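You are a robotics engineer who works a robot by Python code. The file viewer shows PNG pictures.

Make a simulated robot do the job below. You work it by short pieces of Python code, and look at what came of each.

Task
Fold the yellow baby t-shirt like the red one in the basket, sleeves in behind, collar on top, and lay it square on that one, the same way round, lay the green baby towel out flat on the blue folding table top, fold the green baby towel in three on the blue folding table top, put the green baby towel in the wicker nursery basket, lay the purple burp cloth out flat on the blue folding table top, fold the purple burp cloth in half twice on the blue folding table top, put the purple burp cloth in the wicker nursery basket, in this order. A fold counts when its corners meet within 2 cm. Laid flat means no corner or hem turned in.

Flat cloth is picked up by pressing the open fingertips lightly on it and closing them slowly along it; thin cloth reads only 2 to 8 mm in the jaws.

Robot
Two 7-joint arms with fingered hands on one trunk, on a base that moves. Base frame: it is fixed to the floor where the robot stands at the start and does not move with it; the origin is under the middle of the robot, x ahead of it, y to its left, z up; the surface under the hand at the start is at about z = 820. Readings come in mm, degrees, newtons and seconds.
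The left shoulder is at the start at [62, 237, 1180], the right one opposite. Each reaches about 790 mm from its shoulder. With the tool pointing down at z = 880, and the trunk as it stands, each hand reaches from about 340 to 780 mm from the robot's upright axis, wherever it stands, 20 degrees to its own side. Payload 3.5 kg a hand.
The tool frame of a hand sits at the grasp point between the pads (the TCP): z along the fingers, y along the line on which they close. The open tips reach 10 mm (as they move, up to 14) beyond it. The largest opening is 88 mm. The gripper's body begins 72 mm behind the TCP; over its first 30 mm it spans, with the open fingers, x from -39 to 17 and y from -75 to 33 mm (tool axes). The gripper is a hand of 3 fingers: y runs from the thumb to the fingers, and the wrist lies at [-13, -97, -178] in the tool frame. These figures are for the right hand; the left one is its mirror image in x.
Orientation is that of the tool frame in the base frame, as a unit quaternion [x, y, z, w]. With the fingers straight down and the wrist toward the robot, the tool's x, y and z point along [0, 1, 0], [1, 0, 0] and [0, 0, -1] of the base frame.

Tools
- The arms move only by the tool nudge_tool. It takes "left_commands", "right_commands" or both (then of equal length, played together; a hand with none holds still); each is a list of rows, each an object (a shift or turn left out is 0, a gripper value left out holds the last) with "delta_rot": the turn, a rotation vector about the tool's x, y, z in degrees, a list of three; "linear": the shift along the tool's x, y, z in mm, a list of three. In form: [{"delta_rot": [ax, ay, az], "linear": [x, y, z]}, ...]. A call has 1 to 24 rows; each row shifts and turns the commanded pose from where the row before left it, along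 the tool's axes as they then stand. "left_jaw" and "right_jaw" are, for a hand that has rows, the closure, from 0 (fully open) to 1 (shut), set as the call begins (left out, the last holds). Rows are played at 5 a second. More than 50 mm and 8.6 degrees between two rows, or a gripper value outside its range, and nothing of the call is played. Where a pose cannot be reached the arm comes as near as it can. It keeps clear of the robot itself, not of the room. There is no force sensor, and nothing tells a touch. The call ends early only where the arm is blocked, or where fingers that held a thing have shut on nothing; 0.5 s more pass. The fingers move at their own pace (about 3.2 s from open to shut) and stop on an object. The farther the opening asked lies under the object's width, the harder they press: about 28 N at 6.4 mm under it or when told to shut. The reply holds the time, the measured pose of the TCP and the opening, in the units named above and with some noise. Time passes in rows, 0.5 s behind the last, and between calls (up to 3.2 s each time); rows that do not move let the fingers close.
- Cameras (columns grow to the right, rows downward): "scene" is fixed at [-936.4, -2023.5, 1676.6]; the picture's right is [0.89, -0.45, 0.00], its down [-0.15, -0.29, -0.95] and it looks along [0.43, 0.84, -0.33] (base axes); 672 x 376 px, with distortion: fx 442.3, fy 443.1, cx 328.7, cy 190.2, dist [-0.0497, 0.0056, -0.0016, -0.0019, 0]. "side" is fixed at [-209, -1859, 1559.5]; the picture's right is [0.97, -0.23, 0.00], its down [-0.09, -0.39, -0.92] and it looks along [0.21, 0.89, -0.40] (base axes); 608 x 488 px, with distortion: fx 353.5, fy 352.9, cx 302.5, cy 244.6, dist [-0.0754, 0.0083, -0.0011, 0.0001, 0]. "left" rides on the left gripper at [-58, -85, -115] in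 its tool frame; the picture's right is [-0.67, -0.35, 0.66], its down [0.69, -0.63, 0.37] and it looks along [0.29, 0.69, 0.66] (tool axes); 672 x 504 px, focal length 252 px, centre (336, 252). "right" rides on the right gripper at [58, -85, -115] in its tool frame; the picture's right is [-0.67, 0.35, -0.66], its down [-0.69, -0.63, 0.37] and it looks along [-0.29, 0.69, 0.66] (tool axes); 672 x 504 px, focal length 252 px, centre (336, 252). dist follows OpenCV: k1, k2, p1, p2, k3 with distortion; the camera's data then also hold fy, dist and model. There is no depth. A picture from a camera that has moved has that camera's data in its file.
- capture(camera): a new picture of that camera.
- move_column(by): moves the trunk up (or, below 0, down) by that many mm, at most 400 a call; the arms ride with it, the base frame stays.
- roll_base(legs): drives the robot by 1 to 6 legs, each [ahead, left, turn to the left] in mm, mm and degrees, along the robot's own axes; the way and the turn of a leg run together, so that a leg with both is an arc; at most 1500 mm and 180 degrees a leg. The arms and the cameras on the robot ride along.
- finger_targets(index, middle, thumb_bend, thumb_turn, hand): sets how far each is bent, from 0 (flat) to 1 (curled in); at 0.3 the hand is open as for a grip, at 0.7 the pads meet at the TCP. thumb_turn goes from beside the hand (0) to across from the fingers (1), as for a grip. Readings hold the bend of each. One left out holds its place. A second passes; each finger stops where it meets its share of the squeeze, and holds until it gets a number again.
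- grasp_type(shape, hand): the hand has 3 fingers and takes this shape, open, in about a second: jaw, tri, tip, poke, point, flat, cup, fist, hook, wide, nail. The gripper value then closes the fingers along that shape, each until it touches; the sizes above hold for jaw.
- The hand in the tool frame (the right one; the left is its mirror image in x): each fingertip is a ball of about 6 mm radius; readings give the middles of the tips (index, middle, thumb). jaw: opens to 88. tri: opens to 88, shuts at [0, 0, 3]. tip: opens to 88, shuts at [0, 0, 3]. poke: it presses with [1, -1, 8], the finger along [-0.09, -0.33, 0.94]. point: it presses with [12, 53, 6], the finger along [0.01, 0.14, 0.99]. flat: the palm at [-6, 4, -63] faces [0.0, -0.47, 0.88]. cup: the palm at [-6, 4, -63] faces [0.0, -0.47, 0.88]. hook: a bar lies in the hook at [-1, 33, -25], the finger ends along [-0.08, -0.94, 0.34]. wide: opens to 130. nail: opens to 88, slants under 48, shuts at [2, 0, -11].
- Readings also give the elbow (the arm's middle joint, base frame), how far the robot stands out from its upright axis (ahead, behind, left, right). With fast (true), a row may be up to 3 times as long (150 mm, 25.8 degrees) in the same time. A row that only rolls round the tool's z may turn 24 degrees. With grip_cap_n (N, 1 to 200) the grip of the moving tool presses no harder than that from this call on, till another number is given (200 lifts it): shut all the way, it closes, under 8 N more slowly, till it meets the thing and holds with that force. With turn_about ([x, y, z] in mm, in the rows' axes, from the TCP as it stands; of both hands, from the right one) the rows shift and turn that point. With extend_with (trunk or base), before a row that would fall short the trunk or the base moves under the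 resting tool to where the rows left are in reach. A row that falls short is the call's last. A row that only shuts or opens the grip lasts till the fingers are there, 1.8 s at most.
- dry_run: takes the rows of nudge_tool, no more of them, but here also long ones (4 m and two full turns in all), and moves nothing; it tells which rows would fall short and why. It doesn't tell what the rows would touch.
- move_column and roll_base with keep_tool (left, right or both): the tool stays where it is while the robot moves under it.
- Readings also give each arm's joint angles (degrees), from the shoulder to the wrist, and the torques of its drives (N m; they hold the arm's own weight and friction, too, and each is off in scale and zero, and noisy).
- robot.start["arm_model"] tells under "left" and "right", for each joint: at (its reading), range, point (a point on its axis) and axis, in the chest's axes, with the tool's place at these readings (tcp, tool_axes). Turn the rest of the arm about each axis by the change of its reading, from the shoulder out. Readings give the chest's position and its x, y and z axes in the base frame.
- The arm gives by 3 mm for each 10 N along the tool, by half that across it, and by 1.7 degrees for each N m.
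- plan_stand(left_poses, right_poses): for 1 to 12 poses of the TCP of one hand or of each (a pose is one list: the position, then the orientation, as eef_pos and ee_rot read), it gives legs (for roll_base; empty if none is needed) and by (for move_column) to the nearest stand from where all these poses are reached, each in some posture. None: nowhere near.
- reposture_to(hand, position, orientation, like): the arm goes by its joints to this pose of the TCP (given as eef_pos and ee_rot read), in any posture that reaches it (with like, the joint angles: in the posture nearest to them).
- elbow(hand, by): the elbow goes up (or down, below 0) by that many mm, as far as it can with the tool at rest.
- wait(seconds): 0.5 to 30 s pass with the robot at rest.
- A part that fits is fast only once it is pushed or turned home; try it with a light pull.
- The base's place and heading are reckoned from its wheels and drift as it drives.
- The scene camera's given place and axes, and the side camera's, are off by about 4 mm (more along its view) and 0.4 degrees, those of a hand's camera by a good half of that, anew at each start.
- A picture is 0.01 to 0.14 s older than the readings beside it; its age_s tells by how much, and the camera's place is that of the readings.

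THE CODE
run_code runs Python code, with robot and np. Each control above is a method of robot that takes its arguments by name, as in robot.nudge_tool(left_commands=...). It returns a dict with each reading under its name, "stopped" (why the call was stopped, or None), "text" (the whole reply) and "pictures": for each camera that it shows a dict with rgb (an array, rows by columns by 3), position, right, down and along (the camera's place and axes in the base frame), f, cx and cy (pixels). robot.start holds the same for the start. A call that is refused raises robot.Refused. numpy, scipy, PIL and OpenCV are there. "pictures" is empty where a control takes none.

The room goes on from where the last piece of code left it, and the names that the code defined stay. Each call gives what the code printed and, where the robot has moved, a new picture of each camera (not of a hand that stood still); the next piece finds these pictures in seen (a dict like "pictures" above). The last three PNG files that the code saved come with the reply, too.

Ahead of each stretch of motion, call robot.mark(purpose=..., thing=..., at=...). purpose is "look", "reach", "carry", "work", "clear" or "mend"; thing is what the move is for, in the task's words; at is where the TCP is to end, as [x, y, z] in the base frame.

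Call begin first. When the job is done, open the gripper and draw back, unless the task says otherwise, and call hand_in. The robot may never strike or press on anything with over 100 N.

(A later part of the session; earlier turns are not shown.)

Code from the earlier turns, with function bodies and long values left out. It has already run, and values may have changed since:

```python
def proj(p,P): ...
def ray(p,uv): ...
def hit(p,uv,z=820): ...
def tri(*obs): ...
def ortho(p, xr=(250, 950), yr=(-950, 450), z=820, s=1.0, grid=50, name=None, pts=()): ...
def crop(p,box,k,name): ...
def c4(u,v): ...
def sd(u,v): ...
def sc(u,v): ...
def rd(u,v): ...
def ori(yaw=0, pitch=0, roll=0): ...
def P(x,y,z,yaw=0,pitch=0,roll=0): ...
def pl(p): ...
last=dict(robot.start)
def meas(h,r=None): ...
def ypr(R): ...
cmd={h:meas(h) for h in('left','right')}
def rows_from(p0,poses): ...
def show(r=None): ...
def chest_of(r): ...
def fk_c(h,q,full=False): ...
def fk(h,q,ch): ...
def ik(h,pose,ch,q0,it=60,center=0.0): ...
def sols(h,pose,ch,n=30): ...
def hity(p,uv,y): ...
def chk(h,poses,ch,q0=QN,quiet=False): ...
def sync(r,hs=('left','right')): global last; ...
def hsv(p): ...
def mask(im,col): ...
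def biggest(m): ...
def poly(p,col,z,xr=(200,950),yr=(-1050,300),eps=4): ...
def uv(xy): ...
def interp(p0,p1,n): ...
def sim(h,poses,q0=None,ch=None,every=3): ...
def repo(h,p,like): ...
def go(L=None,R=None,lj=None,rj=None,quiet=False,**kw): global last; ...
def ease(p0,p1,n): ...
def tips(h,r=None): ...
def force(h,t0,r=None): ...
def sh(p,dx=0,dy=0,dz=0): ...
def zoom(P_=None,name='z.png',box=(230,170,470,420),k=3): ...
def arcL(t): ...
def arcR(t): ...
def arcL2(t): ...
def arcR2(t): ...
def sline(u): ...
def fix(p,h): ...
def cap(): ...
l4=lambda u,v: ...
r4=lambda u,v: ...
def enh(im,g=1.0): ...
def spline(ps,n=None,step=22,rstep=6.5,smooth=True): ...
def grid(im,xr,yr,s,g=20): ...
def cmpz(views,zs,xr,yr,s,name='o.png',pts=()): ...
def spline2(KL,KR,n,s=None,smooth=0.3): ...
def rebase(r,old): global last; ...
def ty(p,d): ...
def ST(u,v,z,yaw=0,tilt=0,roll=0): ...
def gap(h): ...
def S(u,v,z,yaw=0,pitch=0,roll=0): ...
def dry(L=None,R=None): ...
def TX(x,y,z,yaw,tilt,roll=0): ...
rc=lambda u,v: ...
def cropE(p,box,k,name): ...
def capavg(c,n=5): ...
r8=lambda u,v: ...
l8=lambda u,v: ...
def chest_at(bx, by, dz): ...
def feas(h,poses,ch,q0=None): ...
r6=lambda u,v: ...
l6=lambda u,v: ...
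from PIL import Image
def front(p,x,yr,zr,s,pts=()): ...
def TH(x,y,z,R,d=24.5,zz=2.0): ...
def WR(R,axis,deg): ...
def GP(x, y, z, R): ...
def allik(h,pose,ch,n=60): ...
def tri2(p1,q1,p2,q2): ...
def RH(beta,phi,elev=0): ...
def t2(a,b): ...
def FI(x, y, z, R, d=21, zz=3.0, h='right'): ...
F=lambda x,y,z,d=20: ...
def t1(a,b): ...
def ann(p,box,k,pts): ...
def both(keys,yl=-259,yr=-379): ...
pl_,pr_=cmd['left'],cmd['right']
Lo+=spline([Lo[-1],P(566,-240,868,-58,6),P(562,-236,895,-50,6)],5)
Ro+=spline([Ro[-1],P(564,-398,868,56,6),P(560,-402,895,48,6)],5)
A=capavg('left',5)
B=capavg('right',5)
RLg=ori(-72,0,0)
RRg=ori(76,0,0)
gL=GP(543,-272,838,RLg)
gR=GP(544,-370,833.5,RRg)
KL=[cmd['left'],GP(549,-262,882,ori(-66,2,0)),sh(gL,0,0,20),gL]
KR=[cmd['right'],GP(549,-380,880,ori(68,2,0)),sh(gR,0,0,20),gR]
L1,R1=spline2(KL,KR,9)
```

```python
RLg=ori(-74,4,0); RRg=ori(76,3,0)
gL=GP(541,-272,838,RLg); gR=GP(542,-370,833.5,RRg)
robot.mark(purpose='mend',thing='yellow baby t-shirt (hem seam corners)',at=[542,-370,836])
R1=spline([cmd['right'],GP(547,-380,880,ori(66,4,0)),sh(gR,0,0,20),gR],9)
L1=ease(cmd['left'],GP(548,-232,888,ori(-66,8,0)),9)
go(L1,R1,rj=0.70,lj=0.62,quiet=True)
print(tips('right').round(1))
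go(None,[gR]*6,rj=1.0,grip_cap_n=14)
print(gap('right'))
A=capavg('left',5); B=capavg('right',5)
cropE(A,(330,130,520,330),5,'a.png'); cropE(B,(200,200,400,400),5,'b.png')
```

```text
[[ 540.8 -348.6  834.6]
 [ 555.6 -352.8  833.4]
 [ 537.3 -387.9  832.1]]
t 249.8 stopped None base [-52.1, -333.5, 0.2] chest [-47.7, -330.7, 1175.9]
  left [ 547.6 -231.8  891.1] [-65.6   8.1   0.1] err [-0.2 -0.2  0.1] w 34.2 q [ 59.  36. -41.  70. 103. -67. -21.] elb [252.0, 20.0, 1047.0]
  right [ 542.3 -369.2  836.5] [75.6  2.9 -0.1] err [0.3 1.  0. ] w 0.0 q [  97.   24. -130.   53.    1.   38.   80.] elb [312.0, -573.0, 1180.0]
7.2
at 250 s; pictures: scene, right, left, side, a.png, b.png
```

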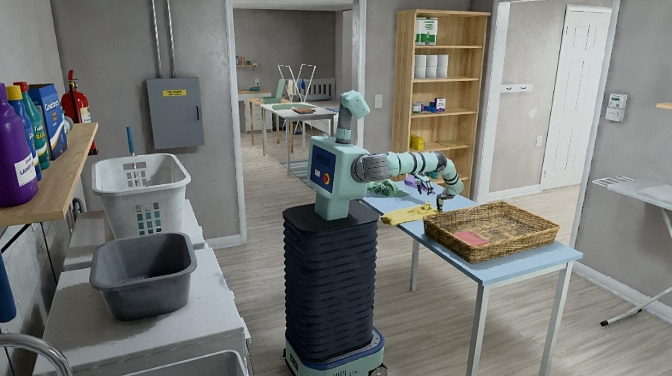

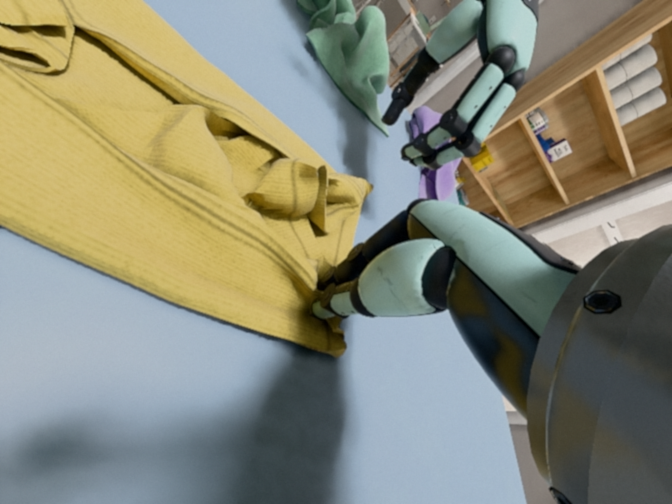

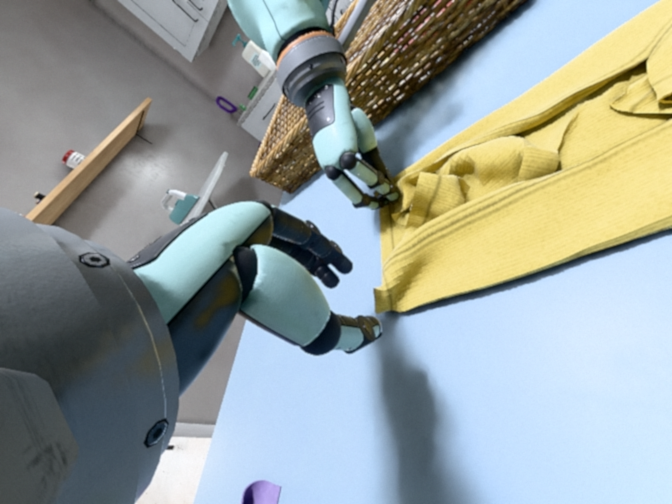

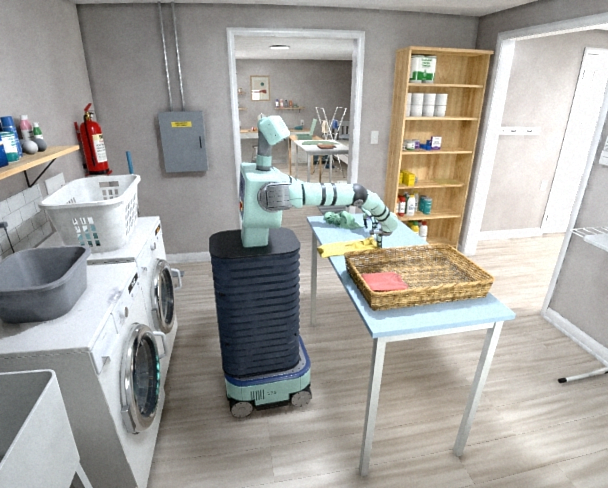

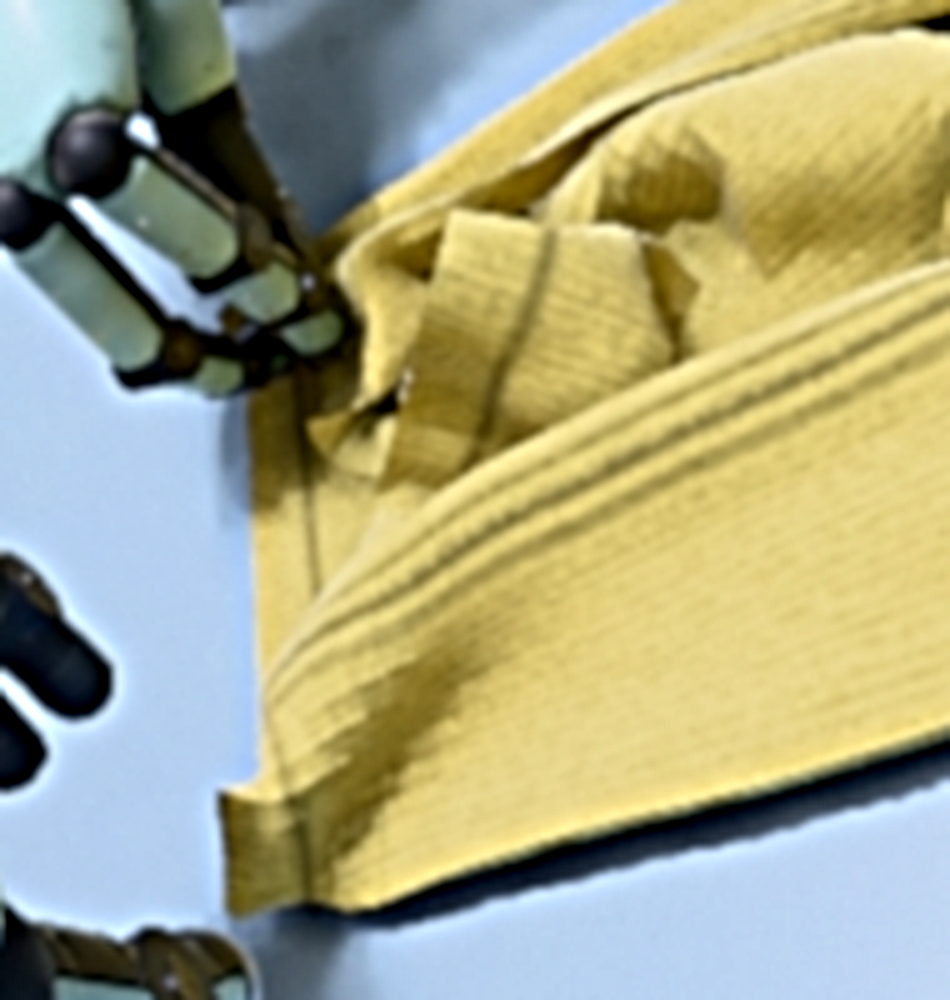

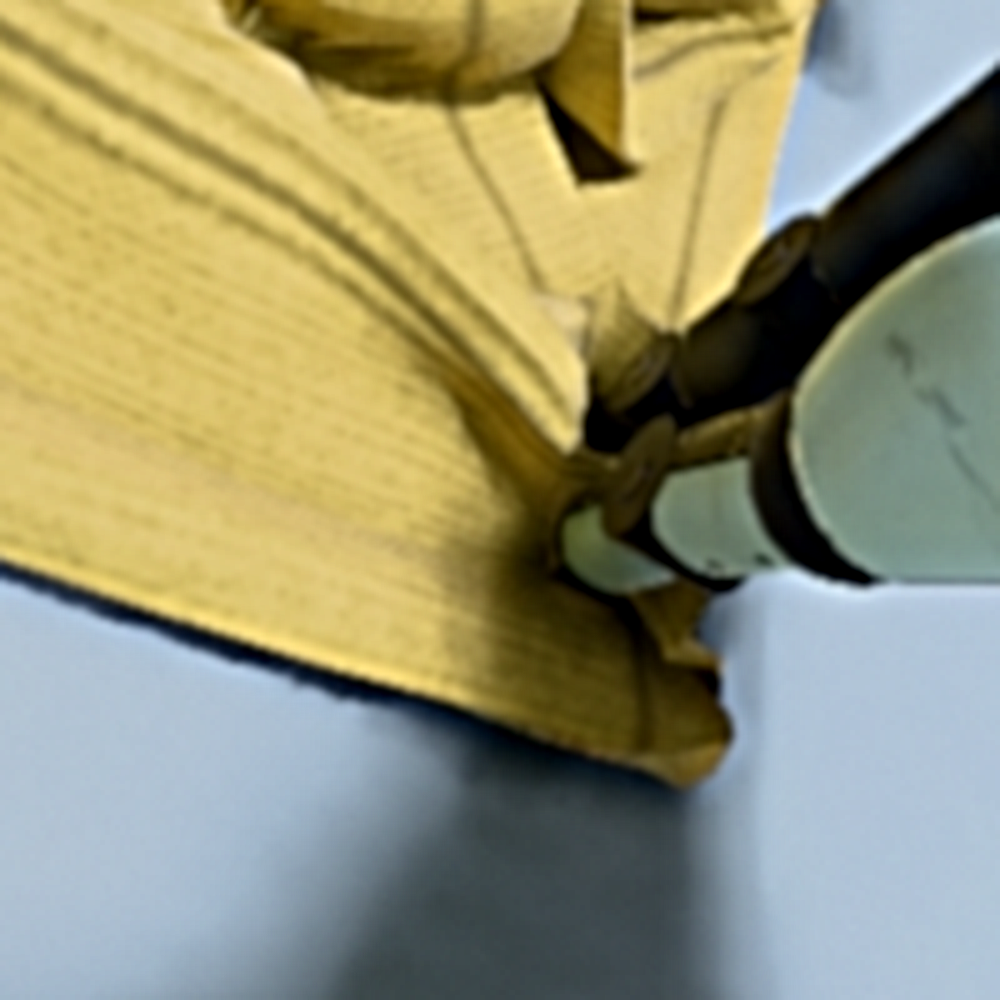

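```python
R1=spline([cmd['right'],GP(541,-378,850,RRg),GP(538,-402,864,ori(70,6,0))],5); R1+=[R1[-1]]*4
L1=spline([cmd['left'],GP(544,-258,882,ori(-72,5,0)),sh(gL,0,0,24),gL],9)
dry(L1,R1)
go(L1,R1,quiet=True)
print(gap('right'),tips('left').round(1))
A=capavg('left',4); B=capavg('right',4)
cropE(A,(300,130,520,350),4,'a.png'); cropE(B,(150,100,400,400),3,'b.png')
```

```text
every row is in reach
left fingertips at the last pose, as now bent (base frame): [[543.0, -296.0, 840.0], [556.0, -291.0, 840.0], [535.0, -250.0, 838.0]]
right fingertips at the last pose, as now bent (base frame): [[536.0, -396.0, 864.0], [548.0, -403.0, 863.0], [538.0, -406.0, 863.0]]
7.2 [[ 542.1 -296.2  839.5]
 [ 556.4 -291.7  839.1]
 [ 534.5 -250.8  837.5]]
at 252 s; pictures: scene, right, left, side, a.png, b.png
```

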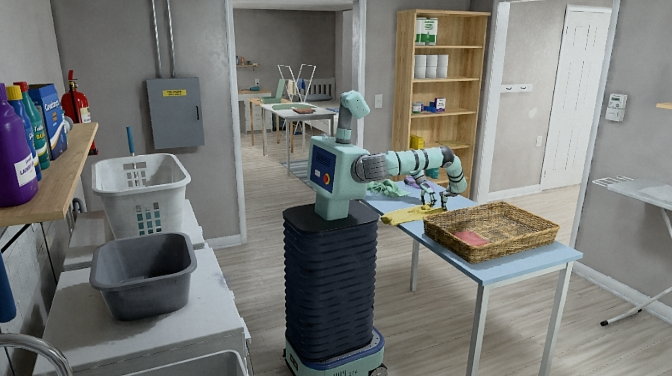

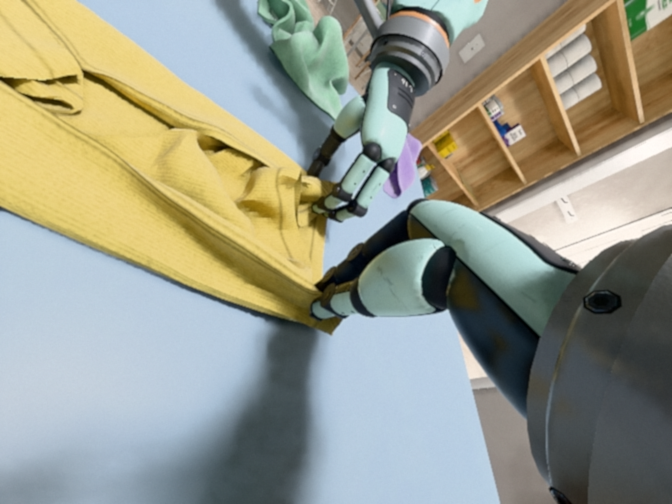

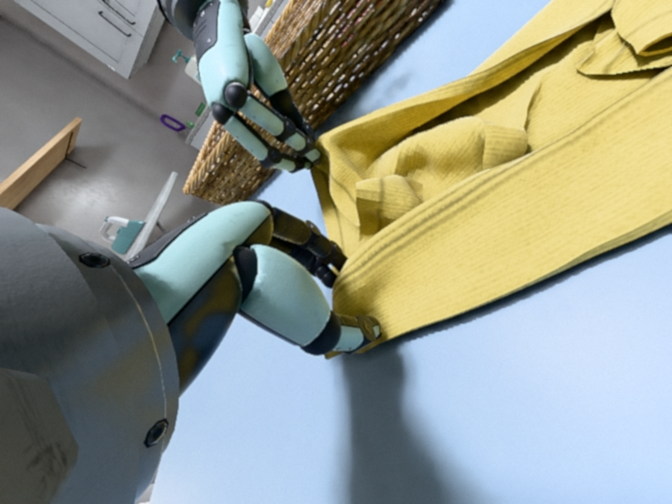

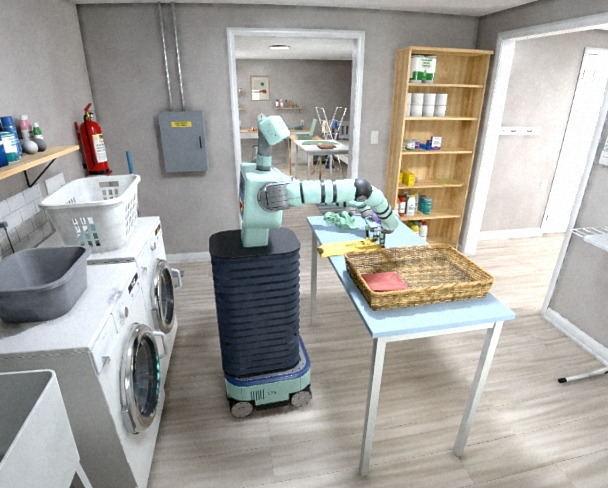

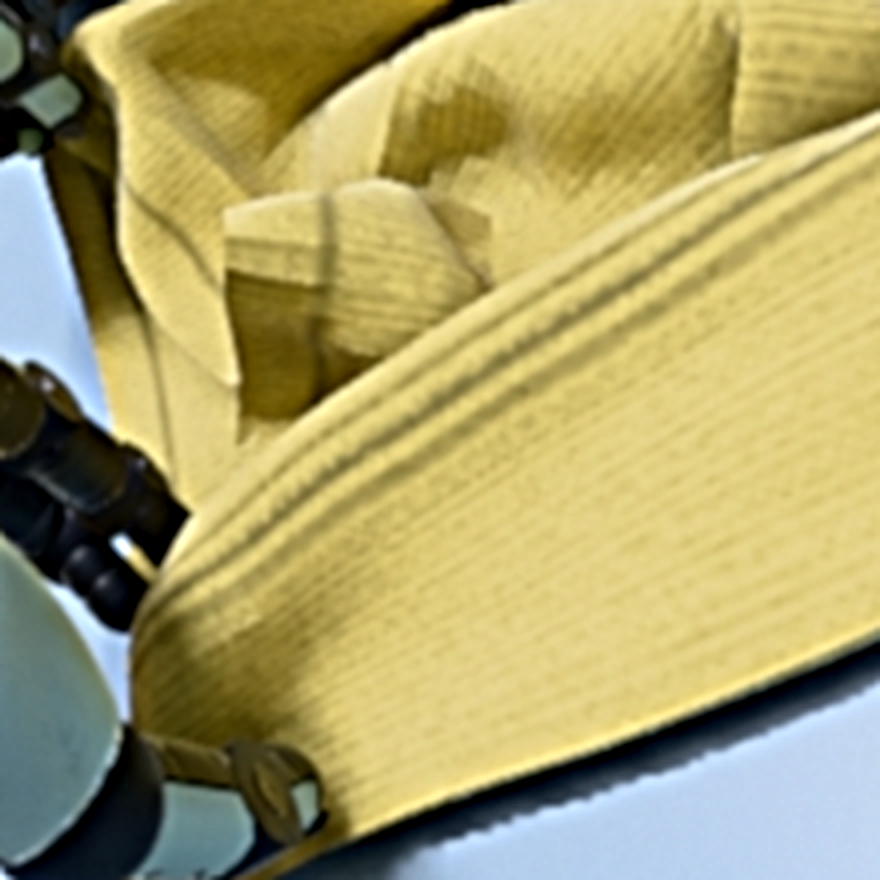

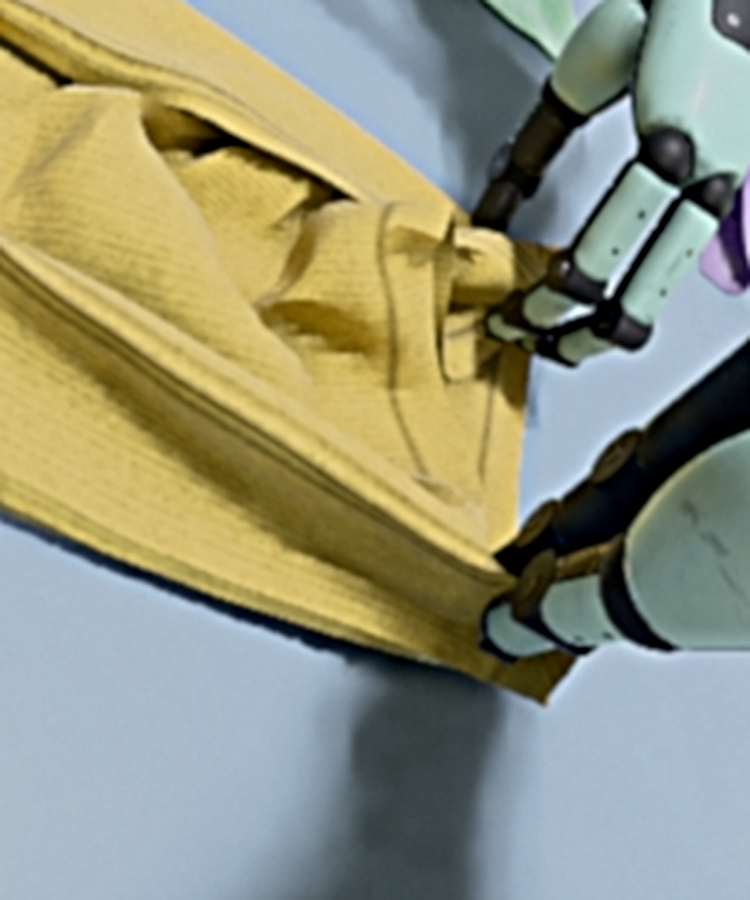

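```python
gL2=GP(537,-273,838,RLg)
go(interp(cmd['left'],gL2,3)+[gL2]*4,None,lj=1.0,quiet=True)
print(gap('left'),gap('right'))
if gap('left')>5:
    KL=[cmd['left'],GP(536,-258,860,ori(-70,6,0)),GP(532,-232,870,ori(-66,10,0)),GP(528,-211,866,ori(-62,14,0))]
    KR=[cmd['right'],GP(537,-408,868,ori(68,8,0)),GP(534,-418,870,ori(65,11,0)),GP(532,-429,866,ori(62,14,0))]
    L1,R1=spline2(KL,KR,9)
    go(L1,R1)
print(gap('left'),gap('right'))
A=capavg('left',4); B=capavg('right',4)
Image.fromarray(A['rgb']).resize((1344,1008),Image.LANCZOS).save('l.png')
Image.fromarray(B['rgb']).resize((1344,1008),Image.LANCZOS).save('r.png')
```

```text
10.9 7.2
t 256.2 stopped None base [-52.1, -333.5, 0.2] chest [-47.9, -331.1, 1175.5]
  left [ 527.3 -211.1  869.4] [-62.   14.1   0.2] err [-0.4 -0.7  0.5] w 0.0 q [ 49.  40. -38.  78. 100. -58. -23.] elb [217.0, 52.0, 1020.0]
  right [ 532.3 -429.6  869.3] [61.7 13.9 -0.1] err [0.6 0.  0.4] w 0.0 q [  93.   47. -116.   77.   10.   18.   76.] elb [288.0, -685.0, 1198.0]
8.0 7.2
at 256 s; pictures: scene, right, left, side, l.png, r.png
```

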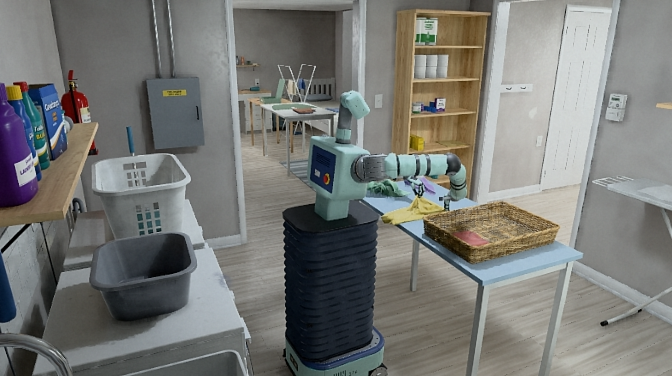

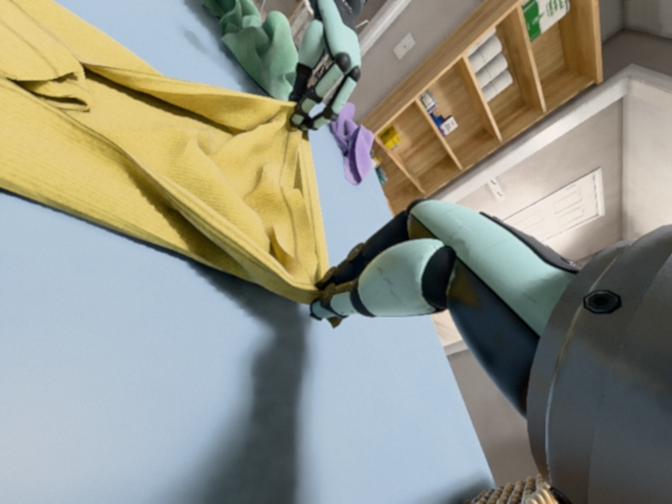

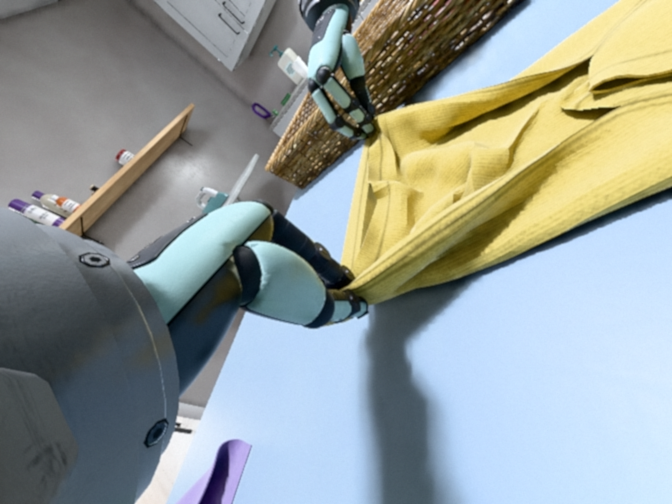

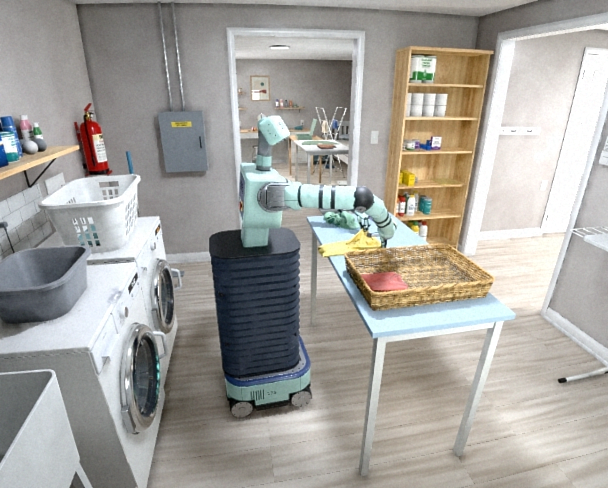

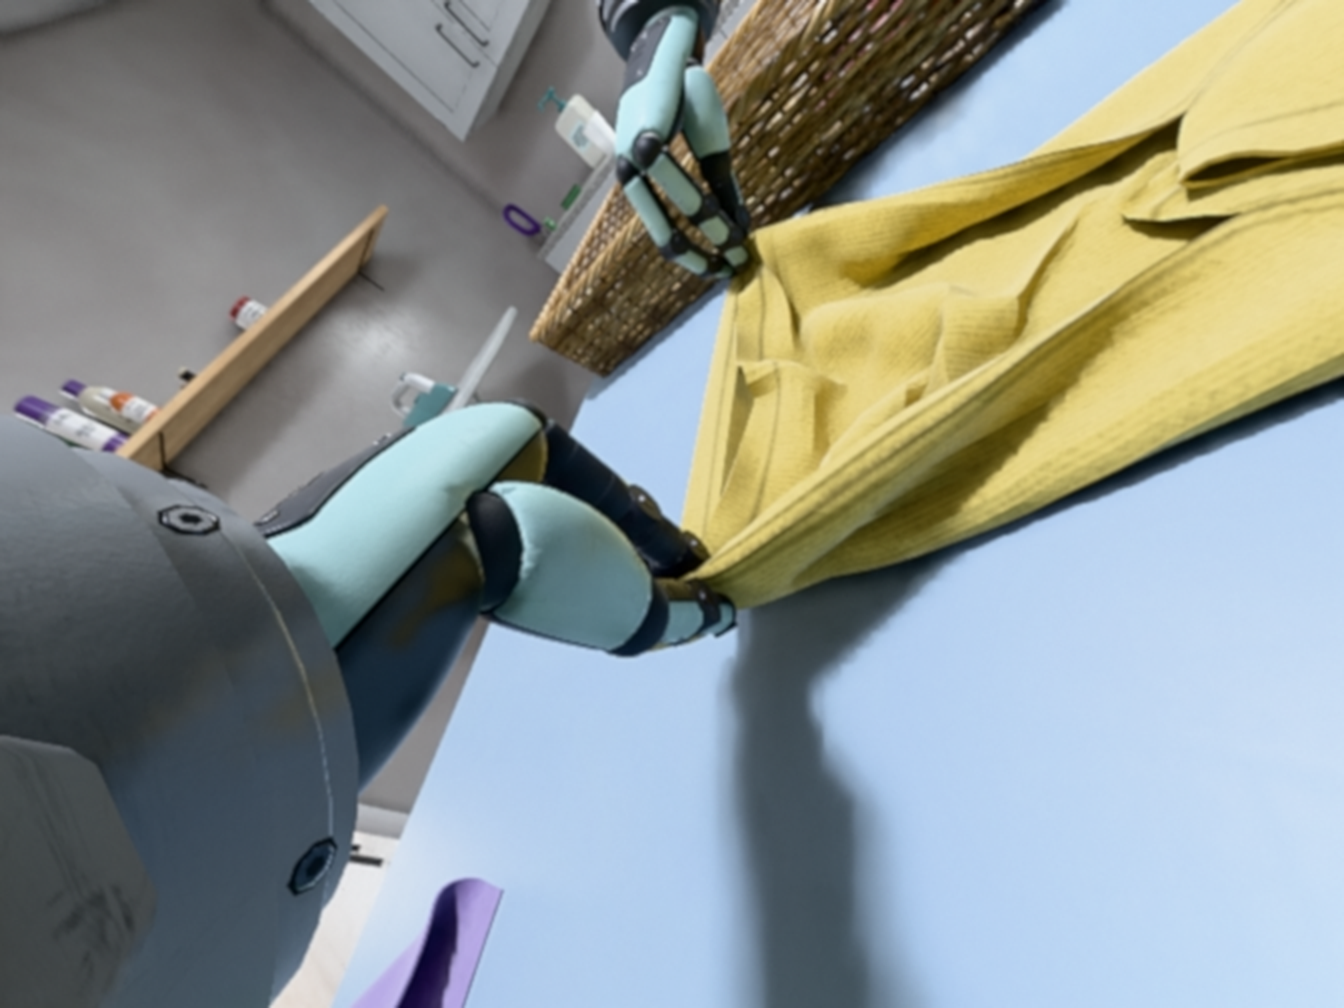

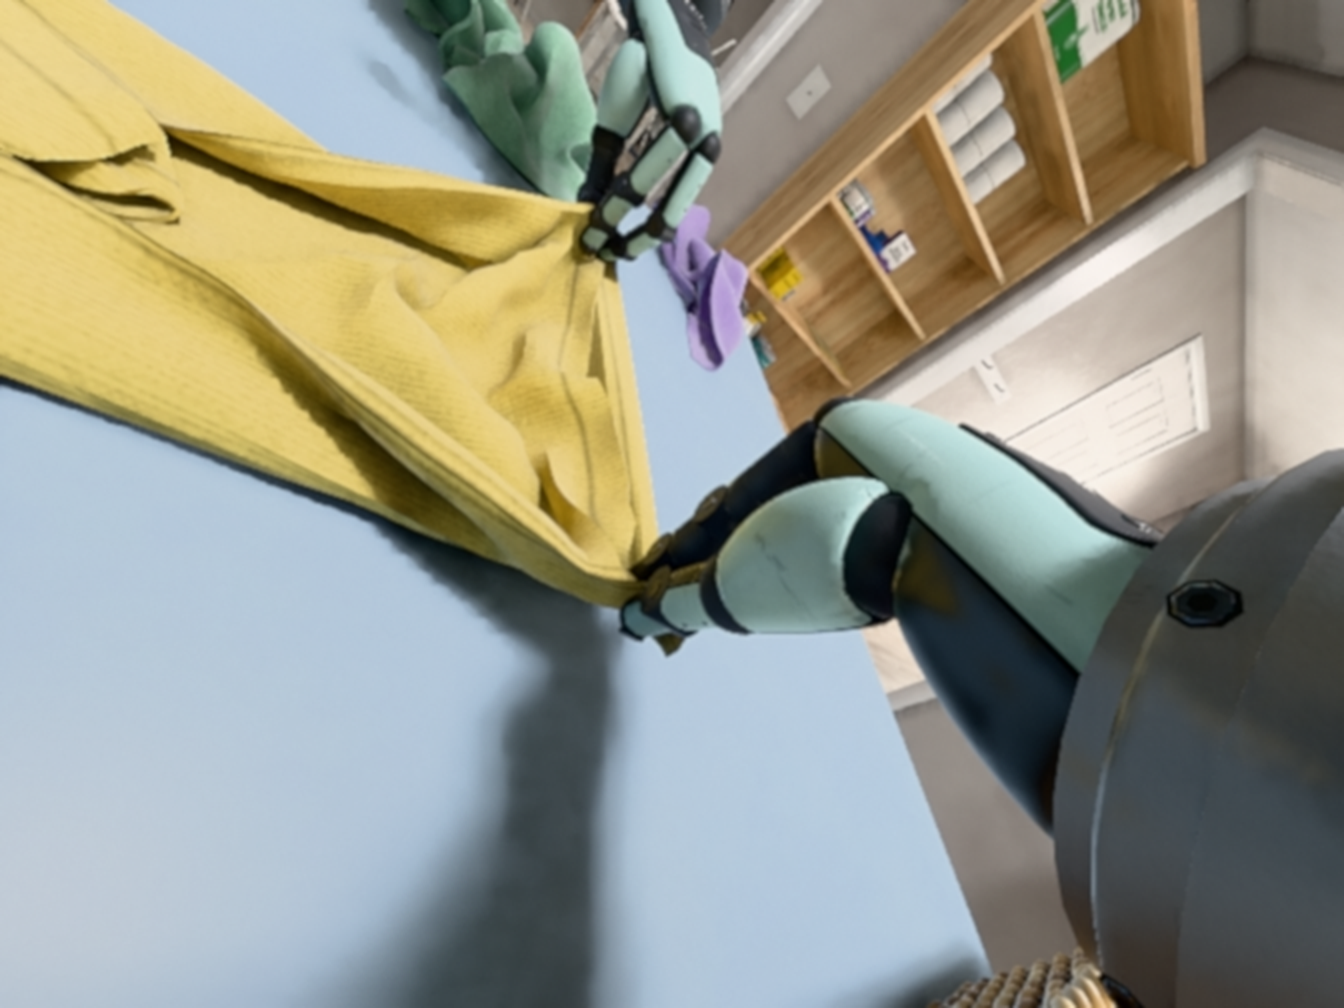

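```python
KL=[cmd['left'],GP(533,-230,866,ori(-58,11,0)),GP(538,-252,866,ori(-52,8,0)),GP(541,-268,853,ori(-45,5,0)),GP(542,-278,842,ori(-40,4,0))]
KR=[cmd['right'],GP(537,-410,866,ori(58,11,0)),GP(542,-388,866,ori(52,8,0)),GP(545,-372,853,ori(45,5,0)),GP(546,-362,842,ori(40,4,0))]
L1,R1=spline2(KL,KR,11)
dry(L1,R1)
robot.mark(purpose='mend',thing='yellow baby t-shirt (hem flaps)',at=[544,-320,845])
go(L1,R1)
print(gap('left'),gap('right'))
A=capavg('left',4); B=capavg('right',4)
Image.fromarray(A['rgb']).resize((1344,1008),Image.LANCZOS).save('l.png')
Image.fromarray(np.hstack([grid(enh(ortho(p,(380,600),(-430,-200),830,3,0)),(380,600),(-430,-200),3) for p in (A,B)])).save('o.png')
```

```text
every row is in reach
left fingertips at the last pose, as now bent (base frame): [[541.0, -283.0, 842.0], [548.0, -271.0, 842.0], [537.0, -273.0, 842.0]]
right fingertips at the last pose, as now bent (base frame): [[547.0, -356.0, 841.0], [555.0, -368.0, 841.0], [543.0, -365.0, 841.0]]
t 259.5 stopped None base [-52.1, -333.5, 0.2] chest [-47.8, -330.7, 1175.5]
  left [ 541.7 -278.   845.3] [-39.7   4.4  -0. ] err [-0.1 -0.1  0.3] w 0.0 q [ 56.  30. -48.  77.  66. -60.  25.] elb [248.0, -6.0, 1022.0]
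  right [ 546.6 -361.4  845.3] [39.8  4.  -0.2] err [0.8 0.7 0.3] w 0.0 q [ 105.   25. -133.   74.   32.   -5.  104.] elb [311.0, -567.0, 1224.0]
7.6 7.2
at 260 s; pictures: scene, right, left, side, l.png, o.png
```

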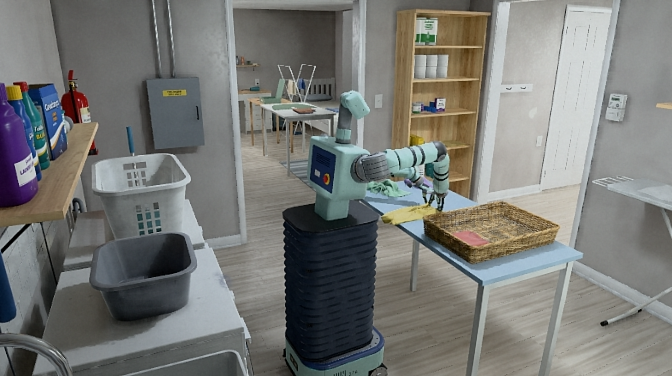

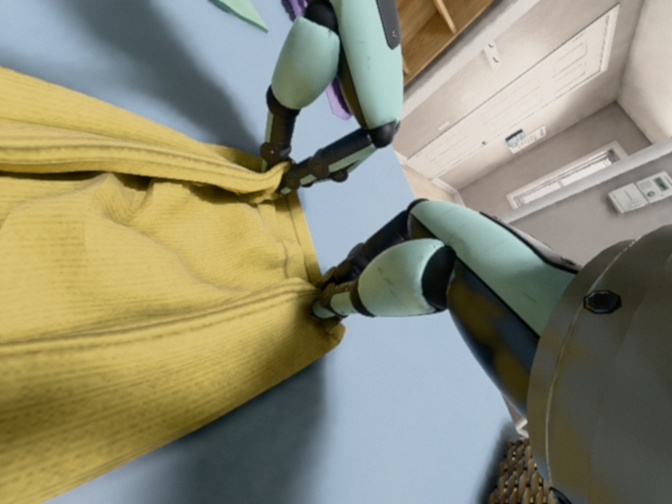

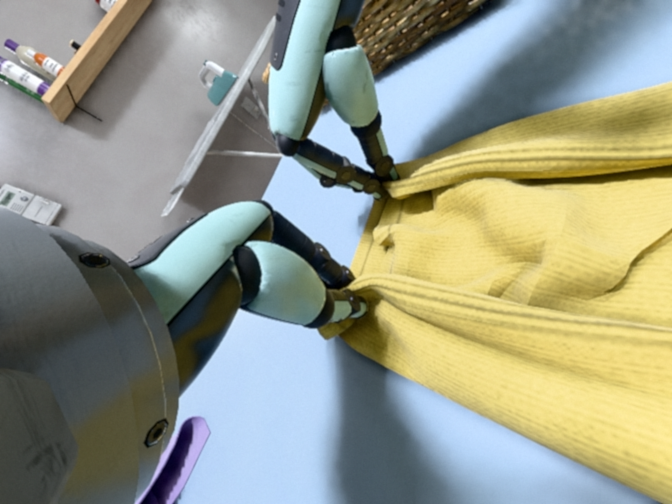

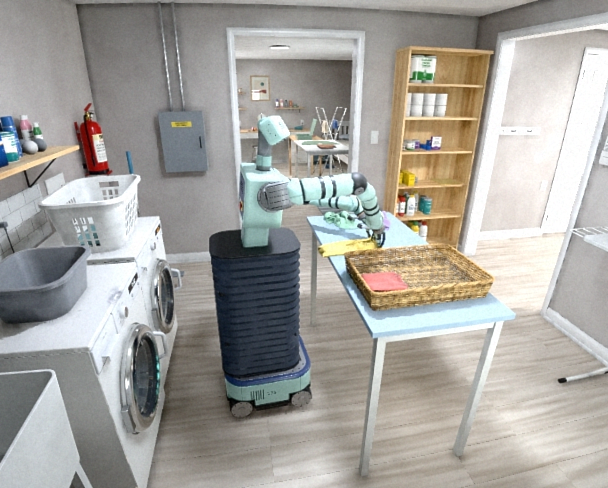

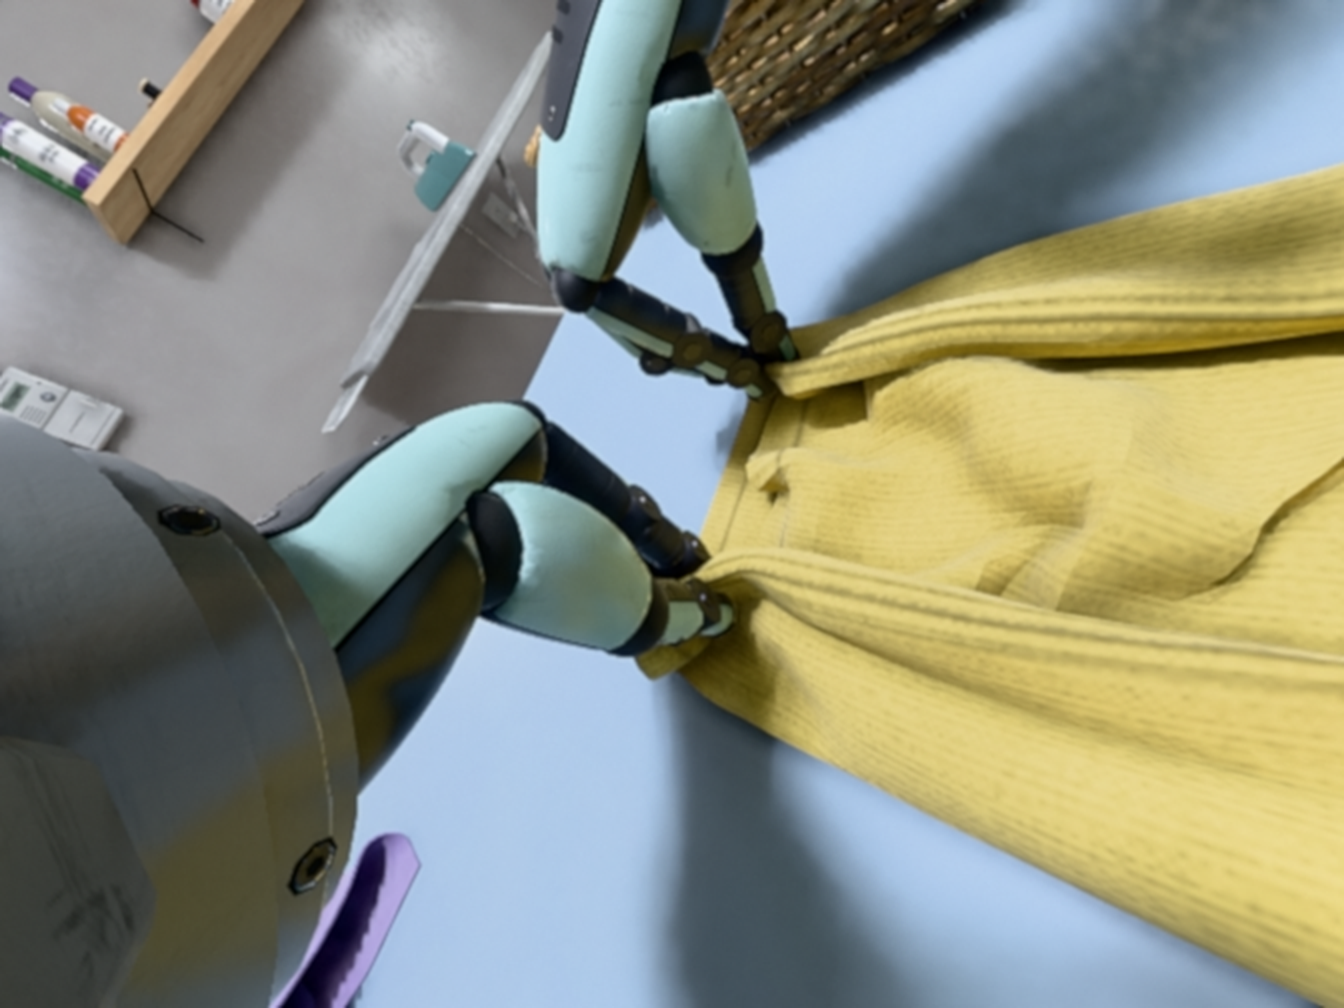

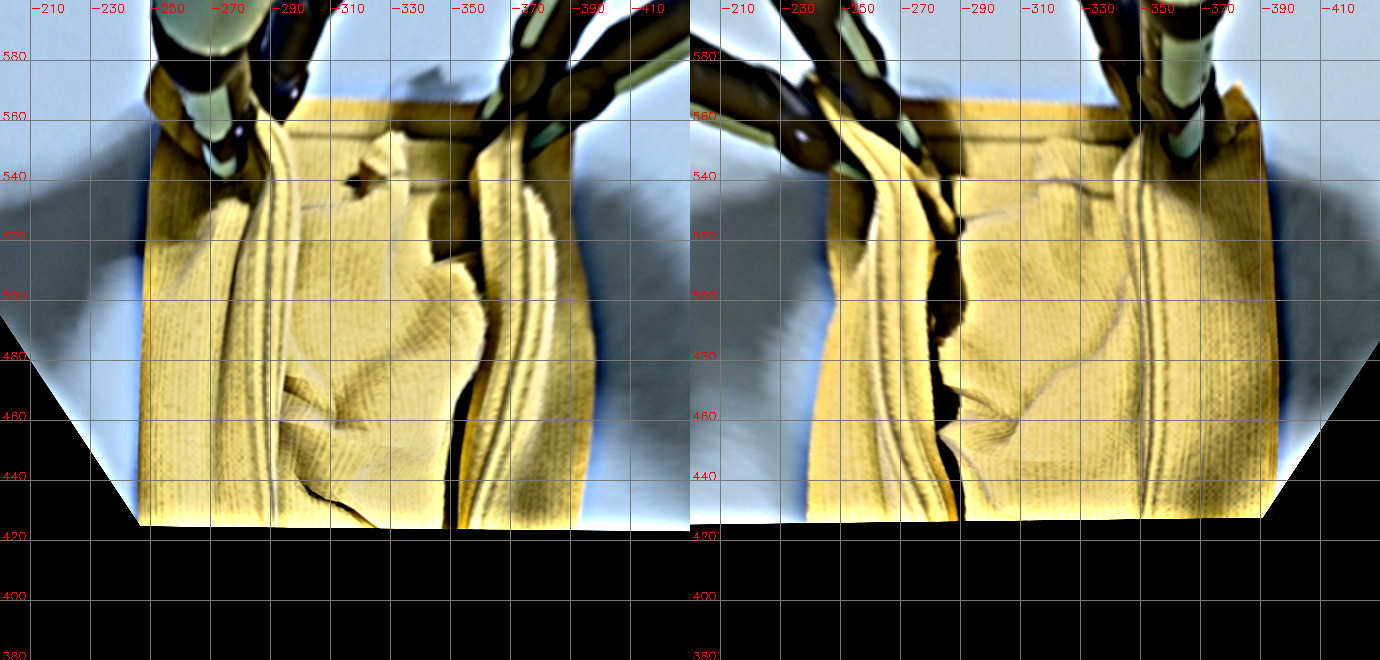

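```python
pl_=GP(543,-291,839,ori(-44,8,0)); pr_=GP(546,-362,842,ori(18,4,0))
La=ease(cmd['left'],pl_,4); Ra=ease(cmd['right'],pr_,4)
dry(La,Ra)
go(La,Ra,quiet=True)
Lo=interp(pl_,sh(ty(pl_,10),0,0,3),4)
Lo+=spline([Lo[-1],P(556,-303,860,-42,8),P(552,-285,885,-38,8),P(535,-245,905,-32,8)],7)
pr2=GP(547,-349,838,ori(42,8,0))
Ro=[pr_]*7+ease(pr_,pr2,4)
dry(Lo,Ro)
go(Lo,Ro,lj=0.70,quiet=True)
Ro=interp(pr2,sh(ty(pr2,10),0,0,3),4)
Ro+=spline([Ro[-1],P(560,-337,860,41,8),P(553,-355,885,37,8),P(535,-395,905,32,8)],7)
robot.mark(purpose='clear',thing='yellow baby t-shirt (hem flaps)',at=[535,-395,905])
go(None,Ro,rj=0.70)
A=capavg('left',4); B=capavg('right',4)
Image.fromarray(A['rgb']).resize((1344,1008),Image.LANCZOS).save('l.png')
Image.fromarray(np.hstack([grid(enh(ortho(p,(380,600),(-430,-200),832,3,0)),(380,600),(-430,-200),3) for p in (A,B)])).save('o.png')
```

```text
every row is in reach
left fingertips at the last pose, as now bent (base frame): [[542.0, -296.0, 840.0], [550.0, -284.0, 839.0], [539.0, -286.0, 838.0]]
right fingertips at the last pose, as now bent (base frame): [[549.0, -356.0, 841.0], [552.0, -370.0, 841.0], [542.0, -364.0, 841.0]]
every row is in reach
left fingertips at the last pose, as now bent (base frame): [[535.0, -250.0, 903.0], [541.0, -237.0, 902.0], [530.0, -241.0, 901.0]]
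right fingertips at the last pose, as now bent (base frame): [[548.0, -343.0, 838.0], [556.0, -354.0, 838.0], [545.0, -352.0, 837.0]]
t 266.5 stopped None base [-52.1, -333.5, 0.2] chest [-48.1, -331.1, 1175.7]
  left [ 534.9 -245.3  905.5] [-31.8   8.2   0.2] err [-0.1 -0.3  0.5] w 25.5 q [ 54.  38. -44.  92.  62. -68.  41.] elb [237.0, 34.0, 1034.0]
  right [ 535.3 -394.4  905.2] [31.8  8.  -0.2] err [0.3 0.6 0.2] w 27.0 q [ 109.   39. -126.   91.   37.  -20.  105.] elb [297.0, -628.0, 1266.0]
at 266 s; pictures: scene, right, left, side, l.png, o.png
```

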